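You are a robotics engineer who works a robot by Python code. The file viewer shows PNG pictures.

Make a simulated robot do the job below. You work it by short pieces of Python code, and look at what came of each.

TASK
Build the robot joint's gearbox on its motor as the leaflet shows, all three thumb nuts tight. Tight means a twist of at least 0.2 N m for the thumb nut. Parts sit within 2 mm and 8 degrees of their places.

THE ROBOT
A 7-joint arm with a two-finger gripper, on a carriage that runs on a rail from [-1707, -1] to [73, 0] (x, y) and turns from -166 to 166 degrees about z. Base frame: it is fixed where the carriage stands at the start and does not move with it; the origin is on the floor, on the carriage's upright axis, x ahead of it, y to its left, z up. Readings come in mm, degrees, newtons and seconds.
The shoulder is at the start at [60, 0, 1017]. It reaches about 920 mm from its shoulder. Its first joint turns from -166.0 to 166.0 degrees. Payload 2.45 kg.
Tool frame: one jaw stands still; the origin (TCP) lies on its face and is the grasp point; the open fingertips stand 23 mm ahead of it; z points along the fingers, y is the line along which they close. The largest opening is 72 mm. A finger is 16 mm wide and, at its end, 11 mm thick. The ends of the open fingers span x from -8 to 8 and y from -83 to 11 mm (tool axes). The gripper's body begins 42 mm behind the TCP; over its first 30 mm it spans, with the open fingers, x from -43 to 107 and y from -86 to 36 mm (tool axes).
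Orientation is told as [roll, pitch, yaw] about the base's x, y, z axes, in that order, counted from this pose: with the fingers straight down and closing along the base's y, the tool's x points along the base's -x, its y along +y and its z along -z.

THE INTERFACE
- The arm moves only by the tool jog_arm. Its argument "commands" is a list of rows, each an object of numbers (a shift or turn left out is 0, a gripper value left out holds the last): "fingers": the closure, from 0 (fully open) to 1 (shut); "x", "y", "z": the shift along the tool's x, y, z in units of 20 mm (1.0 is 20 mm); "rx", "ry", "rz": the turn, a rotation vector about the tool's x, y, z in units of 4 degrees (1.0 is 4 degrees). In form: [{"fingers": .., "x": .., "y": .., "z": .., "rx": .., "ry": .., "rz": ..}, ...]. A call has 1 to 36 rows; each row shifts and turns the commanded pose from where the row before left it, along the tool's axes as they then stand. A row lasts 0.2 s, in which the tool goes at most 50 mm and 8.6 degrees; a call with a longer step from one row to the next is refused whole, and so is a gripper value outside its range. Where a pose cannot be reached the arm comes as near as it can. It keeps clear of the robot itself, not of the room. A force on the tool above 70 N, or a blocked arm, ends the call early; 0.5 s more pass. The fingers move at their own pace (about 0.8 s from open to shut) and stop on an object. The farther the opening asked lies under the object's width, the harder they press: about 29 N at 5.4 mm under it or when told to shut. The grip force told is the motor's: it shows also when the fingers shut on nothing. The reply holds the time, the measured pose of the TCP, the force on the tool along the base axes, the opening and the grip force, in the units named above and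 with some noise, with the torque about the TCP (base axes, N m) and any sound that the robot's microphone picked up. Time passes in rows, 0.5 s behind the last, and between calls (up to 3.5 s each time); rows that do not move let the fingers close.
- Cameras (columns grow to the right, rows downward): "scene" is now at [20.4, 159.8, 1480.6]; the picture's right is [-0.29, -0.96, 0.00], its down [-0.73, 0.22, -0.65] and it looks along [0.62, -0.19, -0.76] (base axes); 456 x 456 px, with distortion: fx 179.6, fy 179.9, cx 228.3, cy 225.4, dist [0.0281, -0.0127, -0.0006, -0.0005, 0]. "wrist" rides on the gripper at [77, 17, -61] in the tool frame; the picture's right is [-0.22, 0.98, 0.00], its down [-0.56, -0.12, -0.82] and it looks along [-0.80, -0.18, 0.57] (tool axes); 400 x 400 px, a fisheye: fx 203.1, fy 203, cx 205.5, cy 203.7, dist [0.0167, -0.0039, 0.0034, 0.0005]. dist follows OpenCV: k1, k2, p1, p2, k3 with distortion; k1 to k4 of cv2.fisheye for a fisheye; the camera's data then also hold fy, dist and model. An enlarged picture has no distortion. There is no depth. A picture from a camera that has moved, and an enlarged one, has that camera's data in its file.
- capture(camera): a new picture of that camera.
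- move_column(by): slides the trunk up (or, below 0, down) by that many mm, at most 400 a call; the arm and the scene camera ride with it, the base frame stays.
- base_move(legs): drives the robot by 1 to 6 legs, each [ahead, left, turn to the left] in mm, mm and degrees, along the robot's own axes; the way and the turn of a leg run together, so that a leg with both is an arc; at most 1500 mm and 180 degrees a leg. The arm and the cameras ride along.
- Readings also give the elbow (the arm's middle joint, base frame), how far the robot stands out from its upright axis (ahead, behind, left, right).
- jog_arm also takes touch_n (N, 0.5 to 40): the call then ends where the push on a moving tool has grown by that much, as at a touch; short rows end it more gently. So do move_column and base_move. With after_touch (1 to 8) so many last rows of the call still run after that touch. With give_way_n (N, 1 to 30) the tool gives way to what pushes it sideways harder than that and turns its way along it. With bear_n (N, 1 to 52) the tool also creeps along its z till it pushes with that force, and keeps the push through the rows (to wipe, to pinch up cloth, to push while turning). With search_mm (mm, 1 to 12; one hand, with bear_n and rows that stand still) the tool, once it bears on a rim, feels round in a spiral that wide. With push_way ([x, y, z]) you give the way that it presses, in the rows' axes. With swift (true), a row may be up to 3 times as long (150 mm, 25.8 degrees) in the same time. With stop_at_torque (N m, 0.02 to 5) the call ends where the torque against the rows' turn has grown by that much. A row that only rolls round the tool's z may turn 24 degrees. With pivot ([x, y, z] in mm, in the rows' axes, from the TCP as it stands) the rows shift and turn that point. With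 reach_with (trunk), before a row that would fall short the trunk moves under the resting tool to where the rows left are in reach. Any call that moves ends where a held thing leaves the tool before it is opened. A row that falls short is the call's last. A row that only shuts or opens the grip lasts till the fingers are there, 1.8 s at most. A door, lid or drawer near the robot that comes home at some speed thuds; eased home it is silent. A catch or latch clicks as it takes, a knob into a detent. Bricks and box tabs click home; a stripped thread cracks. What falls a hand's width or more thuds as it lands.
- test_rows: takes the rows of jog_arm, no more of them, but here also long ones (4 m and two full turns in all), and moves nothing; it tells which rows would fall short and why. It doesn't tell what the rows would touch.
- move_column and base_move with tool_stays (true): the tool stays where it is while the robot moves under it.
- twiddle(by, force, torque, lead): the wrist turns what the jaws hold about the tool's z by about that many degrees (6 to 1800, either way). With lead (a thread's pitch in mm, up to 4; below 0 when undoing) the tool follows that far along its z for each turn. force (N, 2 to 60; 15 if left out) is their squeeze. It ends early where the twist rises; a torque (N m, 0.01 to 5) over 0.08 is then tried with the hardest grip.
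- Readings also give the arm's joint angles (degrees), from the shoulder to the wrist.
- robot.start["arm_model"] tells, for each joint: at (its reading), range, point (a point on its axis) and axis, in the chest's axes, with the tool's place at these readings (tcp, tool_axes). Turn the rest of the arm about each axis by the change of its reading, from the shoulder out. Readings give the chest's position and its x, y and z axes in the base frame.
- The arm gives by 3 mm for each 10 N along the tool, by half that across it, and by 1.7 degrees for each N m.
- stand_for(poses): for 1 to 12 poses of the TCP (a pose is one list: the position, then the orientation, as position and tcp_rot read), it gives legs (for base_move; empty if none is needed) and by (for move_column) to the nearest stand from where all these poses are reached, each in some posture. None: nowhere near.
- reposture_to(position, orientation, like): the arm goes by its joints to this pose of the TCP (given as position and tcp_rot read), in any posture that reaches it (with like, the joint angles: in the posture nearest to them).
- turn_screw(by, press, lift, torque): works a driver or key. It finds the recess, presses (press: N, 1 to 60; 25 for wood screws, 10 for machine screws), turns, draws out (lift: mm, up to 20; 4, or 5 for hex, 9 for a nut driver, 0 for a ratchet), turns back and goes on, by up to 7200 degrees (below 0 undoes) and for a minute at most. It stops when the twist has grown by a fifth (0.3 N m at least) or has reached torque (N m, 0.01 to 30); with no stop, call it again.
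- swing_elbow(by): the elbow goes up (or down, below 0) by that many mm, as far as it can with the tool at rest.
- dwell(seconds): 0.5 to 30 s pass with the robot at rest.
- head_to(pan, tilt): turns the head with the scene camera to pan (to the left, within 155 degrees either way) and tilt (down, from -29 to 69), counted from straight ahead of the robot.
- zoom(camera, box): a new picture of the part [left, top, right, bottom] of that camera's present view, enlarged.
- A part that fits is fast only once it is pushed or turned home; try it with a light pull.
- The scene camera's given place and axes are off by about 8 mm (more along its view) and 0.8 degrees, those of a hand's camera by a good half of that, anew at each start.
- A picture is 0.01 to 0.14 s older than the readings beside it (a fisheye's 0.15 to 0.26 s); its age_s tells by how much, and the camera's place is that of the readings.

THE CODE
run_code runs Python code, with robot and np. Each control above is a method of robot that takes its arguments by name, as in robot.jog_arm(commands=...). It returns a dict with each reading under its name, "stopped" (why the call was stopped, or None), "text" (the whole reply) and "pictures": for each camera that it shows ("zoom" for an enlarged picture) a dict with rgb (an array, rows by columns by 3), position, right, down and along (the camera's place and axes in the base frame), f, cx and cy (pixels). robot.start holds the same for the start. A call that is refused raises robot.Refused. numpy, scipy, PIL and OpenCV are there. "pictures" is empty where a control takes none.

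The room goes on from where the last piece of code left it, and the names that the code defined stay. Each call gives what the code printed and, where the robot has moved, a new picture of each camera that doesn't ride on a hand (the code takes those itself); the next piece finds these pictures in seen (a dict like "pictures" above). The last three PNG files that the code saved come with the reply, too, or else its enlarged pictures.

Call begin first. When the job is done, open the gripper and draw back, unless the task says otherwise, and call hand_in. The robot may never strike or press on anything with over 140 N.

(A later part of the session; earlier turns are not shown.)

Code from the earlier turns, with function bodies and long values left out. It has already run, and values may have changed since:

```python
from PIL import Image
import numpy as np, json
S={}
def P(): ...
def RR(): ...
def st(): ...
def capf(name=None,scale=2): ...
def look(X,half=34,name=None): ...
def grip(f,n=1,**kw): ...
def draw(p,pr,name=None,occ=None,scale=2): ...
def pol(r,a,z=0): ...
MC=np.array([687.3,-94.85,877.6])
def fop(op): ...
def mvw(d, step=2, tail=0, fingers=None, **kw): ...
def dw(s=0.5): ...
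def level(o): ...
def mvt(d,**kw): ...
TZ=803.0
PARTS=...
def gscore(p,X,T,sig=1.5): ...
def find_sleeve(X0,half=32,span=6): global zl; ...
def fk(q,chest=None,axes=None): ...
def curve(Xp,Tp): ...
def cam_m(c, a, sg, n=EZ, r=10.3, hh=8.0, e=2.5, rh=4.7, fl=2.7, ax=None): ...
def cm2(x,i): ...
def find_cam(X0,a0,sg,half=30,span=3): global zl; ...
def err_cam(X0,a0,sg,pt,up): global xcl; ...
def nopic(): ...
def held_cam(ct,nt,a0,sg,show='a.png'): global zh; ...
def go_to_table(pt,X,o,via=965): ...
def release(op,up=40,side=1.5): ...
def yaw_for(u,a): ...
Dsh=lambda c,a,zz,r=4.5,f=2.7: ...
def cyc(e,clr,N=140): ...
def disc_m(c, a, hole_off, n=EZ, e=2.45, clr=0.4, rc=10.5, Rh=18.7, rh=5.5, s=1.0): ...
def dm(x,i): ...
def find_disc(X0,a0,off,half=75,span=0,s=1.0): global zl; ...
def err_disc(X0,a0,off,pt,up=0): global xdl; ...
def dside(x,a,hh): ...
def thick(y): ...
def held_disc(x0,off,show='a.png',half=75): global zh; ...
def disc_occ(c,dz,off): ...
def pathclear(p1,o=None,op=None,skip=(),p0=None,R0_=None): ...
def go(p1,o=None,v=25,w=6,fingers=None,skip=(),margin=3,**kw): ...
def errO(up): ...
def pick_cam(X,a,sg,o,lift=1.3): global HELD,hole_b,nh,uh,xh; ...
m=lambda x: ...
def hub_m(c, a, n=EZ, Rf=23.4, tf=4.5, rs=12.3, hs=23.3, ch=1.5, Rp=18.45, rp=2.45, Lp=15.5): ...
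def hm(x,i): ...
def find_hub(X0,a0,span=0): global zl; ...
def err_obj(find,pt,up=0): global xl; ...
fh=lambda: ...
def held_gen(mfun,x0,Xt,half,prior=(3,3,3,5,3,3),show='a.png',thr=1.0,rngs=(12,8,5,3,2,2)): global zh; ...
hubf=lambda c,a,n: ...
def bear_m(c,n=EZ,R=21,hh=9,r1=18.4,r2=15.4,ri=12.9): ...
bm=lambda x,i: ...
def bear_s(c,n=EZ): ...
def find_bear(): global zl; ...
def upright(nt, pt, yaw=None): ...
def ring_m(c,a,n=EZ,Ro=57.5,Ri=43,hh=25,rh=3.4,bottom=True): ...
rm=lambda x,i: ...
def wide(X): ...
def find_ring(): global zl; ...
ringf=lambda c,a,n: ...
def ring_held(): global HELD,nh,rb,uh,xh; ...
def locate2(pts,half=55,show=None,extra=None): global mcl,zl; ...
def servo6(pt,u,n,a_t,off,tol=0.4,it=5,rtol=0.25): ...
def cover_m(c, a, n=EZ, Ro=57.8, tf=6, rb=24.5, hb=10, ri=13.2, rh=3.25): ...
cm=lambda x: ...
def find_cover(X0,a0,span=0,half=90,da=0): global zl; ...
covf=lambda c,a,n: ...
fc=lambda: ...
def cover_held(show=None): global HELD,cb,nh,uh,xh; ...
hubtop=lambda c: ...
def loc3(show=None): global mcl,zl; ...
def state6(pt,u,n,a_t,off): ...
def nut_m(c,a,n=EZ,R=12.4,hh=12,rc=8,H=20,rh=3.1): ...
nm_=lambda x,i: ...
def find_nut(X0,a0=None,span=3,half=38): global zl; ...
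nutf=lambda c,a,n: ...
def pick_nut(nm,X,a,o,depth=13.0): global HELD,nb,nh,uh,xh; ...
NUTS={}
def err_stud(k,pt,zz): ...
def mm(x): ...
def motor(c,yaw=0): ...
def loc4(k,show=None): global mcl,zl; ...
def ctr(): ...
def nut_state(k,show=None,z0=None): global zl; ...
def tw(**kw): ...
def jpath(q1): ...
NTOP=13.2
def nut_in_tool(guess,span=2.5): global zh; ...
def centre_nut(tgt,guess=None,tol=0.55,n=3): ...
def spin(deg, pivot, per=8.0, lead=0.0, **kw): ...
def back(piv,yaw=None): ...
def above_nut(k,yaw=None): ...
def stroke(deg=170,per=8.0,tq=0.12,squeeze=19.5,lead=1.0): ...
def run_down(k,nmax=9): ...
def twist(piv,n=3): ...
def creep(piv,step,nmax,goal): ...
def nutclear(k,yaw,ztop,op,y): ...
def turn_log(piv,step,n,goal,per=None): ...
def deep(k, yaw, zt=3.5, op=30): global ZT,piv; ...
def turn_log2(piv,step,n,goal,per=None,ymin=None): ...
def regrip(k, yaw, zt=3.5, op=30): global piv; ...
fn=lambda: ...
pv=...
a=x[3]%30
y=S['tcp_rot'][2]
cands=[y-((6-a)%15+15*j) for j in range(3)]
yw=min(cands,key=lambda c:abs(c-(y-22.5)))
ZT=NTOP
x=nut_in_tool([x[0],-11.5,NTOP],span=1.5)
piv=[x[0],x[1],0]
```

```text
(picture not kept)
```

```python
def Aof():
    x=nut_in_tool([piv[0],piv[1],ZT],span=1.5); return (S['tcp_rot'][2]+x[3])%30,x[3]%30
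def slowtest(tq,deg=10,per=0.5):
    A0,a0=Aof(); y0=S['tcp_rot'][2]
    r=spin(deg,piv,per=per,stop_at_torque=tq); Tm=S['torque'][2]-np.cross(RR()@np.array(piv)/1000,S['wrist_force'])[2]; dw(); A1,a1=Aof()
    print(' limit',tq,'stop',r['stopped'] and r['stopped'][:55],'hand turned',round(y0-S['tcp_rot'][2],1),'nut turned',round((A0-A1+15)%30-15,1),'T end',round(Tm,2),'op',S['opening'],'a',round(a1,1),[l for l in r['text'].split('\n') if 'sound' in l])
regrip(0,0.5)
for tq in (0.2,0.25,0.3,0.35): slowtest(tq)
nopic()
```

```text
regrip: angle 21.7 21.7 A 21.7 at [ -0.19 -11.21   3.33] op 23.3 F [-0.1, -2.6, 0.2] Tz 0.01
 limit 0.2 stop stopped in row 4: the torque grew by the amount asked;  hand turned 0.7 nut turned 0.1 T end -0.05 op 23.3 a 22.3 []
 limit 0.25 stop stopped in row 4: the torque grew by the amount asked;  hand turned 0.5 nut turned 0.1 T end -0.06 op 23.3 a 22.6 []
 limit 0.3 stop stopped in row 4: the torque grew by the amount asked;  hand turned 0.6 nut turned 0.3 T end -0.12 op 23.3 a 23.0 []
 limit 0.35 stop stopped in row 4: the torque grew by the amount asked;  hand turned 0.7 nut turned 0.5 T end -0.05 op 23.3 a 23.3 []
at 2205 s; pictures: scene, a.png
```

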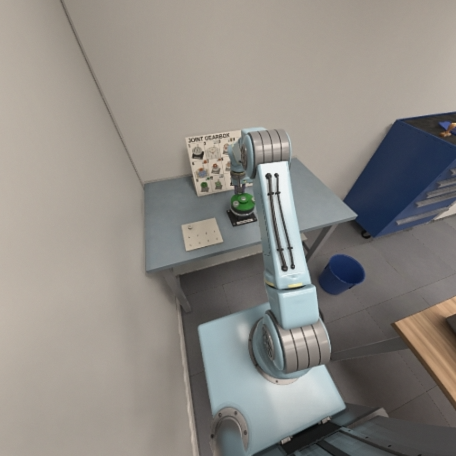

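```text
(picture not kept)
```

```python
def leave(up=45):
    grip(fop(31),2); mvt([0,3.0,0],step=3.5); r=mvw([0,0,up],step=4,touch_n=4); dw(); assert not r['stopped']
leave(); x,c=nut_state(0,z0=53.3); go(P()+[0,0,20]); 
PARTS['nut0']=(list((MC+pol(51.5,0))[:2]),13,MC[2]+54-TZ)
n2=PARTS.pop('nut2'); NUTS[2]=53.4
above_nut(2,100.3); deep(2,100.3)
o_=turn_log2(piv,4,15,0.35,ymin=16); print(st()); nopic()
```

```text
nut 0 top 53.67 on axis 53.46 off [-0.2 -0.1] angle 20.6 in tool [  0.03 -14.28  47.65]
before [ -0.39 -11.86   3.74   6.04] after [ -0.4  -11.15   3.74   5.83] t=2231.2 p=[650.8, -141.5, 936.3] r=[0.0, 0.1, 100.5] F=[2.7, 0.4, -0.4] T=[-0.03, -0.05, -0.08] op=23.2 gf=28.9 stop=None
  yaw 96.8 T end 0.371 rest 0.22 F [3.5 0.1 0. ] op 23.2 gf 28.9 angle 8.9 slip 0.0 []
  yaw 93.2 T end 0.393 rest 0.222 F [1.7 2.6 0.4] op 23.7 gf 29.3 angle 12.0 slip 3.2 []
  yaw 88.8 T end 0.329 rest 0.144 F [1.1 2.3 0.3] op 24.0 gf 28.4 angle 15.9 slip 7.0 []
  yaw 85.0 T end 0.328 rest 0.167 F [-0.3  0.8  0.4] op 24.5 gf 28.9 angle 18.9 slip 10.0 []
t=2237.3 p=[651.0, -139.3, 935.8] r=[0.1, 0.0, 85.0] F=[0.0, -0.1, 1.1] T=[0.07, 0.18, 0.18] op=24.5 gf=28.9 stop=None
at 2237 s; pictures: scene, a.png
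```

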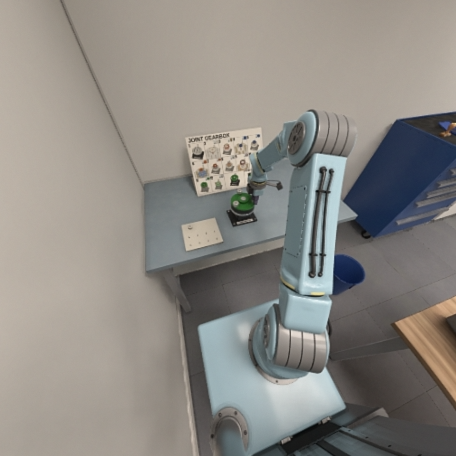

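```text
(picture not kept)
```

```python
regrip(2,97.2)
for tq in (0.25,0.35): slowtest(tq)
leave(); x,c=nut_state(2,z0=53.3); go(P()+[0,0,20]); PARTS['nut2']=n2
n1=PARTS.pop('nut1'); NUTS[1]=53.4
above_nut(1,-19); deep(1,-19)
for tq in (0.25,0.35): slowtest(tq)
o_=turn_log2(piv,4,10,0.35,ymin=-105); print(st()); nopic()
```

```text
regrip: angle 6.9 7.0 A 14.1 at [ -0.15 -11.06   2.98] op 23.3 F [3.1, 0.3, 1.1] Tz -0.01
 limit 0.25 stop stopped in row 4: the torque grew by the amount asked;  hand turned 0.6 nut turned 0.1 T end -0.07 op 23.3 a 7.5 []
 limit 0.35 stop stopped in row 5: the torque grew by the amount asked;  hand turned 1.8 nut turned 0.6 T end 0.07 op 23.3 a 8.6 []
nut 2 top 53.96 on axis 53.51 off [-0.35 -0.22] angle 13.1 in tool [ -0.41 -14.03  47.34]
before [ -0.24 -11.7    3.85  21.47] after [ -0.17 -11.2    3.75  21.74] t=2277.3 p=[666.0, -38.2, 935.2] r=[-0.3, -0.5, -18.8] F=[0.4, -1.3, -0.7] T=[0.02, -0.02, 0.0] op=23.1 gf=28.8 stop=None
 limit 0.25 stop stopped in row 4: the torque grew by the amount asked;  hand turned 1.3 nut turned 0.5 T end -0.04 op 23.1 a 22.6 []
 limit 0.35 stop stopped in row 7: the torque grew by the amount asked;  hand turned 2.4 nut turned 1.2 T end -0.02 op 23.1 a 23.7 []
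  yaw -26.0 T end 0.47 rest 0.174 F [-0.9  0.1  0.2] op 23.1 gf 29.4 angle 25.6 slip 0.0 []
  yaw -29.9 T end 0.527 rest 0.276 F [-0.4 -0.6  0.2] op 23.1 gf 29.2 angle 25.9 slip 0.2 []
  yaw -34.2 T end 0.345 rest 0.171 F [ 0.  -0.6  0.3] op 23.6 gf 29.2 angle 27.4 slip 1.8 []
  yaw -38.3 T end 0.367 rest 0.175 F [ 0.6 -0.   0.4] op 24.0 gf 28.1 angle 0.7 slip 5.1 []
  yaw -42.0 T end 0.29 rest 0.147 F [ 1.  -0.6  0.5] op 24.6 gf 28.6 angle 3.6 slip 7.9 []
  yaw -46.1 T end 0.343 rest 0.194 F [1.5 2.6 0.5] op 24.6 gf 28.9 angle 7.3 slip 11.7 []
t=2291.8 p=[671.2, -41.5, 935.5] r=[-0.1, -0.3, -46.1] F=[1.1, 2.0, 0.4] T=[-0.03, -0.05, 0.16] op=24.6 gf=28.9 stop=None
at 2292 s; pictures: scene, a.png
```

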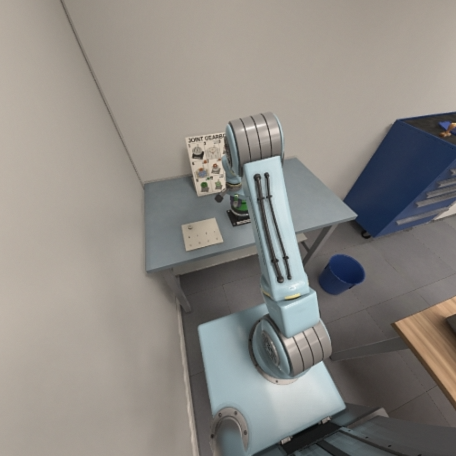

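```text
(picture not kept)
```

```python
leave(); x,c=nut_state(1,z0=53.3); go(P()+[0,0,30]); PARTS['nut1']=n1
o=[0,-25,-75]
go([670,10,1010],o,fingers=0); go([675,15,915],o); dw(); print(st())
ims=[]
for X,h_ in ((MC+[0,0,25],85),(MC+pol(51.5,120,38),26),(MC+pol(51.5,0,38),26)):
    z=look(X,h_); ims.append(draw(z,[],scale=1.5) if False else Image.fromarray(z['rgb']).resize((600,600),Image.LANCZOS))
W_=Image.new('RGB',(1800,600)); [W_.paste(im.rotate(180),(600*i,0)) for i,im in enumerate(ims)]; W_.save('a.png')
```

```text
nut 1 top 54.09 on axis 54.31 off [-0.12 -0.22] angle 20.5 in tool [  0.4  -14.28  47.88]
t=2305.6 p=[674.6, 14.4, 914.4] r=[-0.3, -25.0, -75.0] F=[-0.1, 0.4, -0.6] T=[0.02, -0.01, 0.0] op=72.0 gf=0.0 stop=None
at 2306 s; pictures: scene, a.png
```

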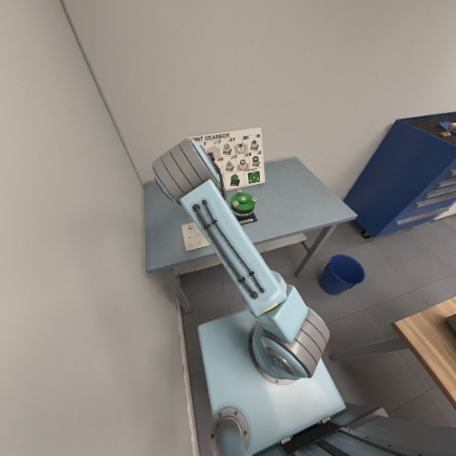

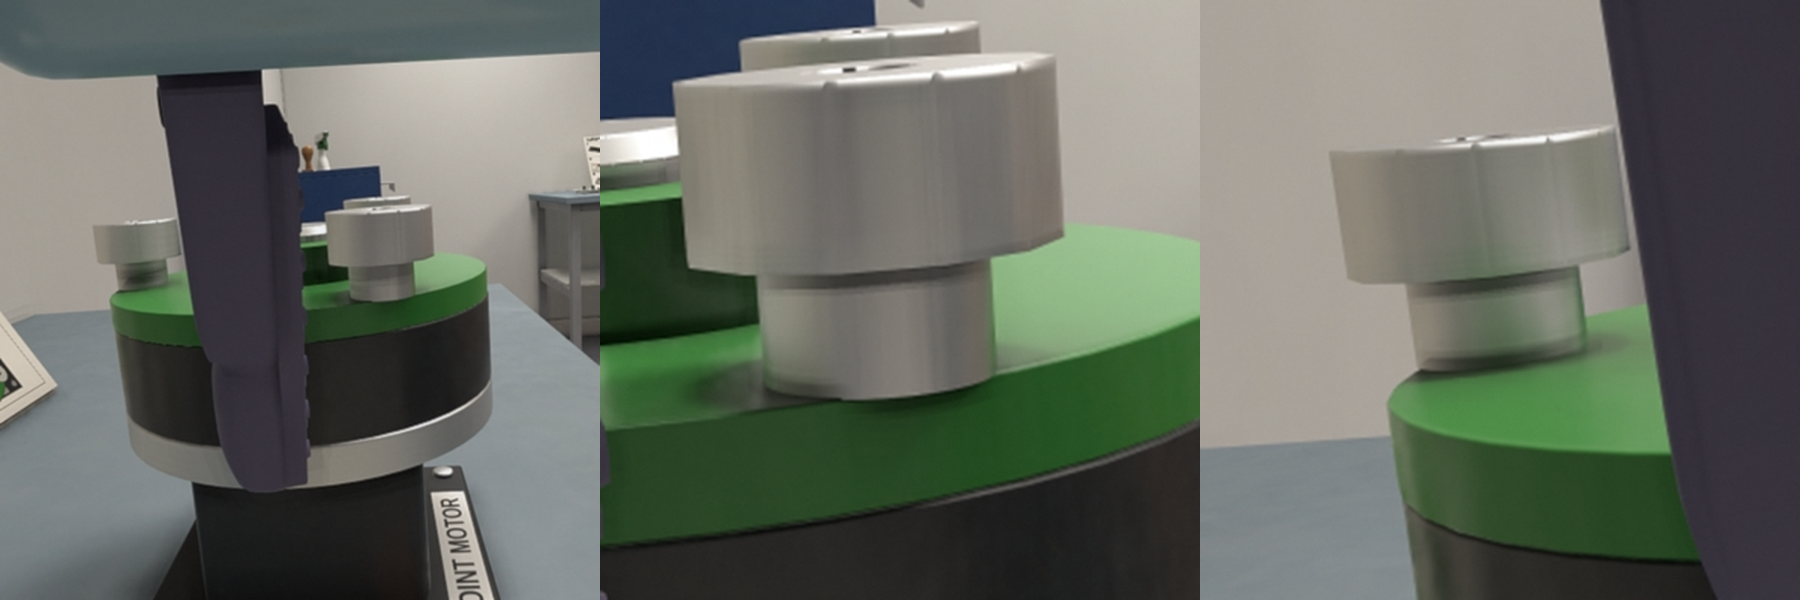

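```python
go([670,10,1030],[0,-10,-75]); go([660,-90,1045],[0,0,0]); go([660,-200,1030],[0,-10,70]); o=[0,-25,70]
go([655,-205,915],o); dw(); print(st())
ims=[]
for X,h_ in ((MC+[0,0,25],85),(MC+pol(51.5,240,38),26),(MC+pol(51.5,0,38),26)):
    z=look(X,h_); ims.append(Image.fromarray(z['rgb']).resize((600,600),Image.LANCZOS))
W_=Image.new('RGB',(1800,600)); [W_.paste(im.rotate(180),(600*i,0)) for i,im in enumerate(ims)]; W_.save('a.png')
go([640,-205,1040],[0,-10,70]); go([660,-40,1110],[0,25,0]); dw(); capf('w.png'); print(st())
```

```text
t=2320.4 p=[654.2, -207.3, 915.1] r=[-0.1, -24.7, 69.7] F=[0.1, 0.4, -0.4] T=[0.0, 0.0, 0.0] op=72.0 gf=0.0 stop=None
t=2326.6 p=[660.9, -41.2, 1110.1] r=[0.0, 25.1, 0.1] F=[0.3, -1.3, -0.2] T=[0.0, 0.04, 0.0] op=72.0 gf=0.1 stop=None
at 2327 s; pictures: scene, a.png, w.png
```

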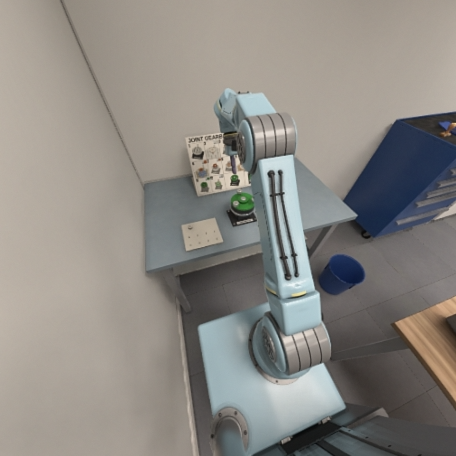

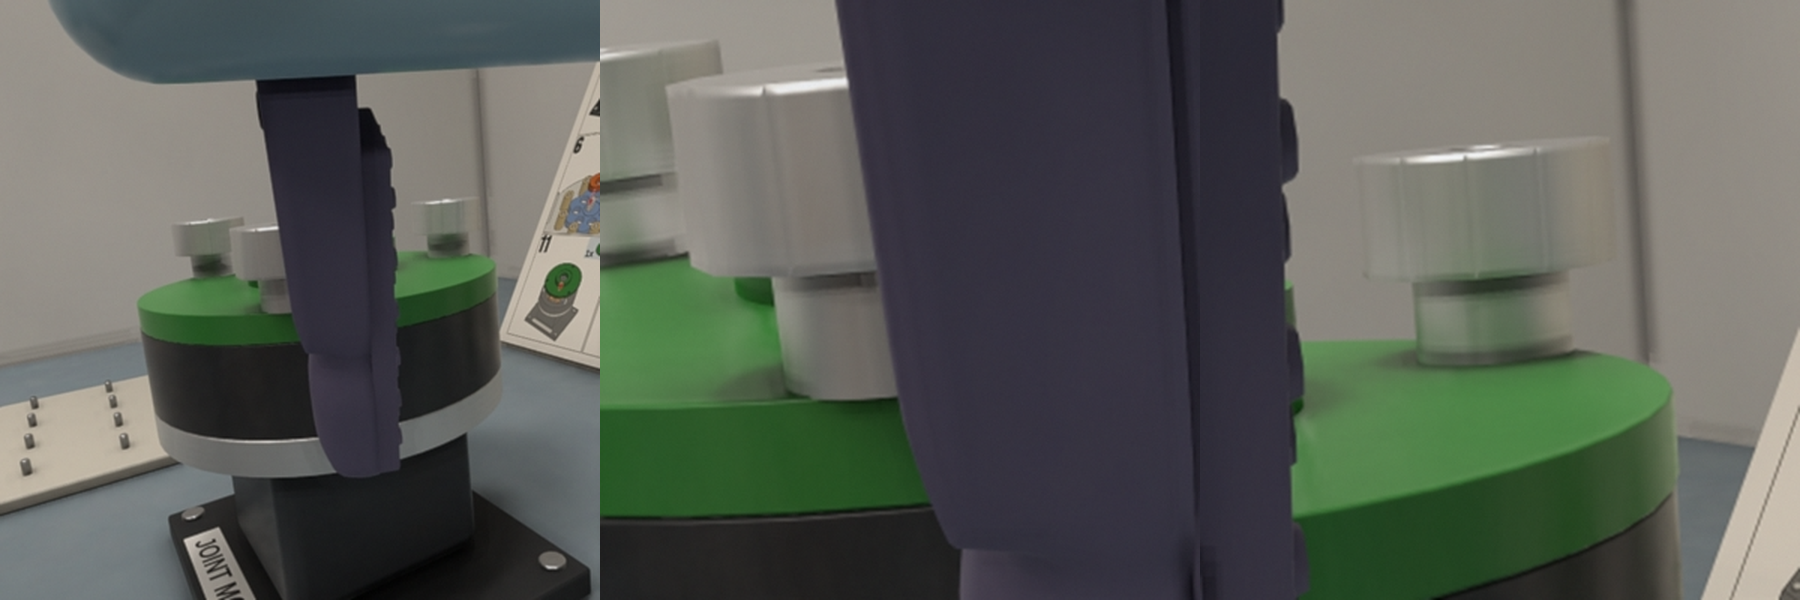

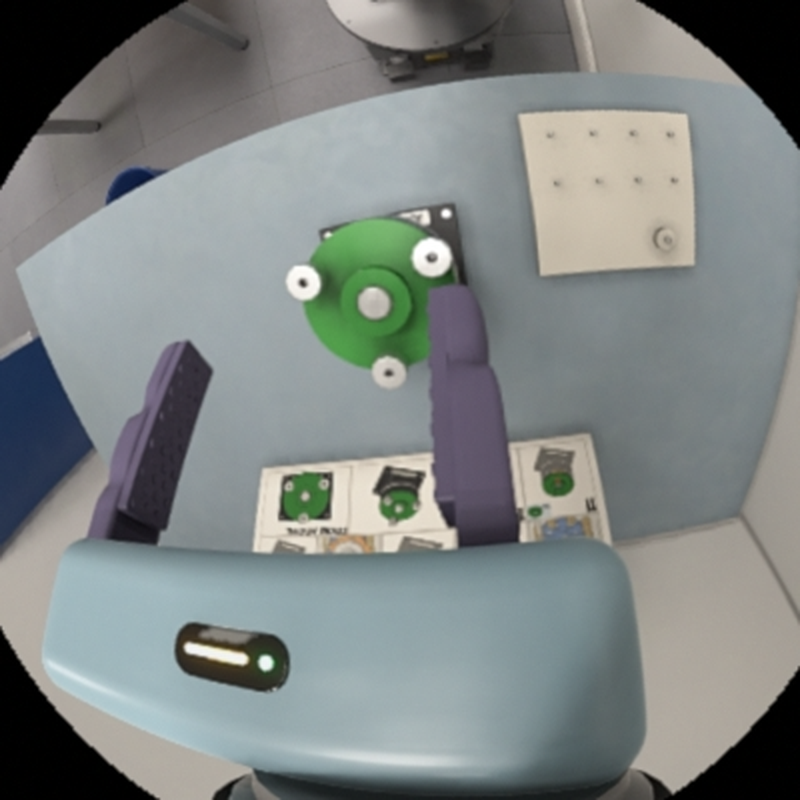

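```python
z1=look([675,125,808],85); z2=look([683,171,815],28)
W_=Image.new('RGB',(1200,600)); [W_.paste(Image.fromarray(z['rgb']).resize((600,600),Image.LANCZOS),(600*i,0)) for i,z in enumerate((z1,z2))]; W_.save('a.png')
go([500,-120,1130],[0,0,0],fingers=0); dw(1.0); print(st())
z=robot.zoom(camera='scene',box=[150,110,310,270]); Image.fromarray(z['pictures']['zoom']['rgb']).save('b.png')
```

```text
t=2330.0 p=[499.4, -117.6, 1129.8] r=[-0.3, 0.0, 0.1] F=[0.2, -0.6, 0.3] T=[-0.01, 0.0, 0.0] op=72.0 gf=0.0 stop=None
at 2330 s; pictures: scene, a.png, b.png
```

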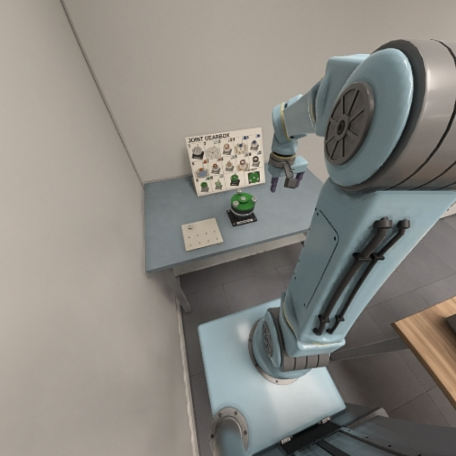

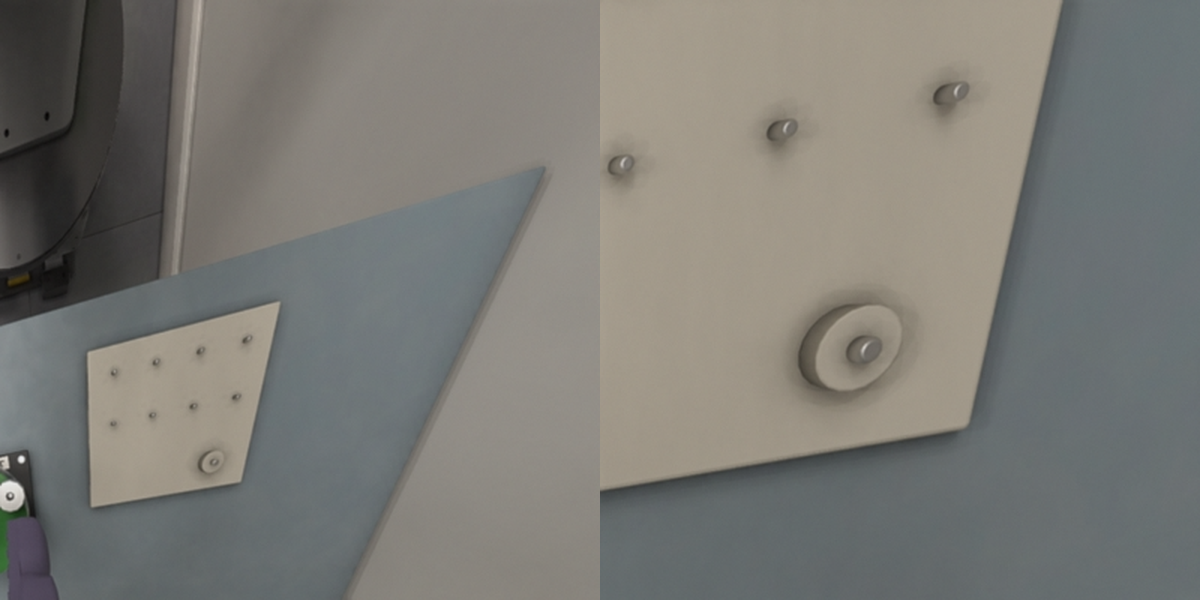

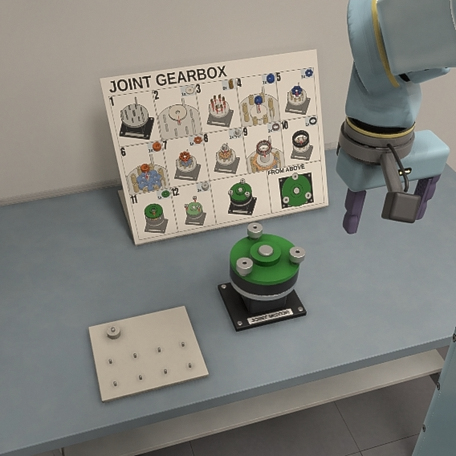

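Request:
hand_in()

```text
Handed in.
```

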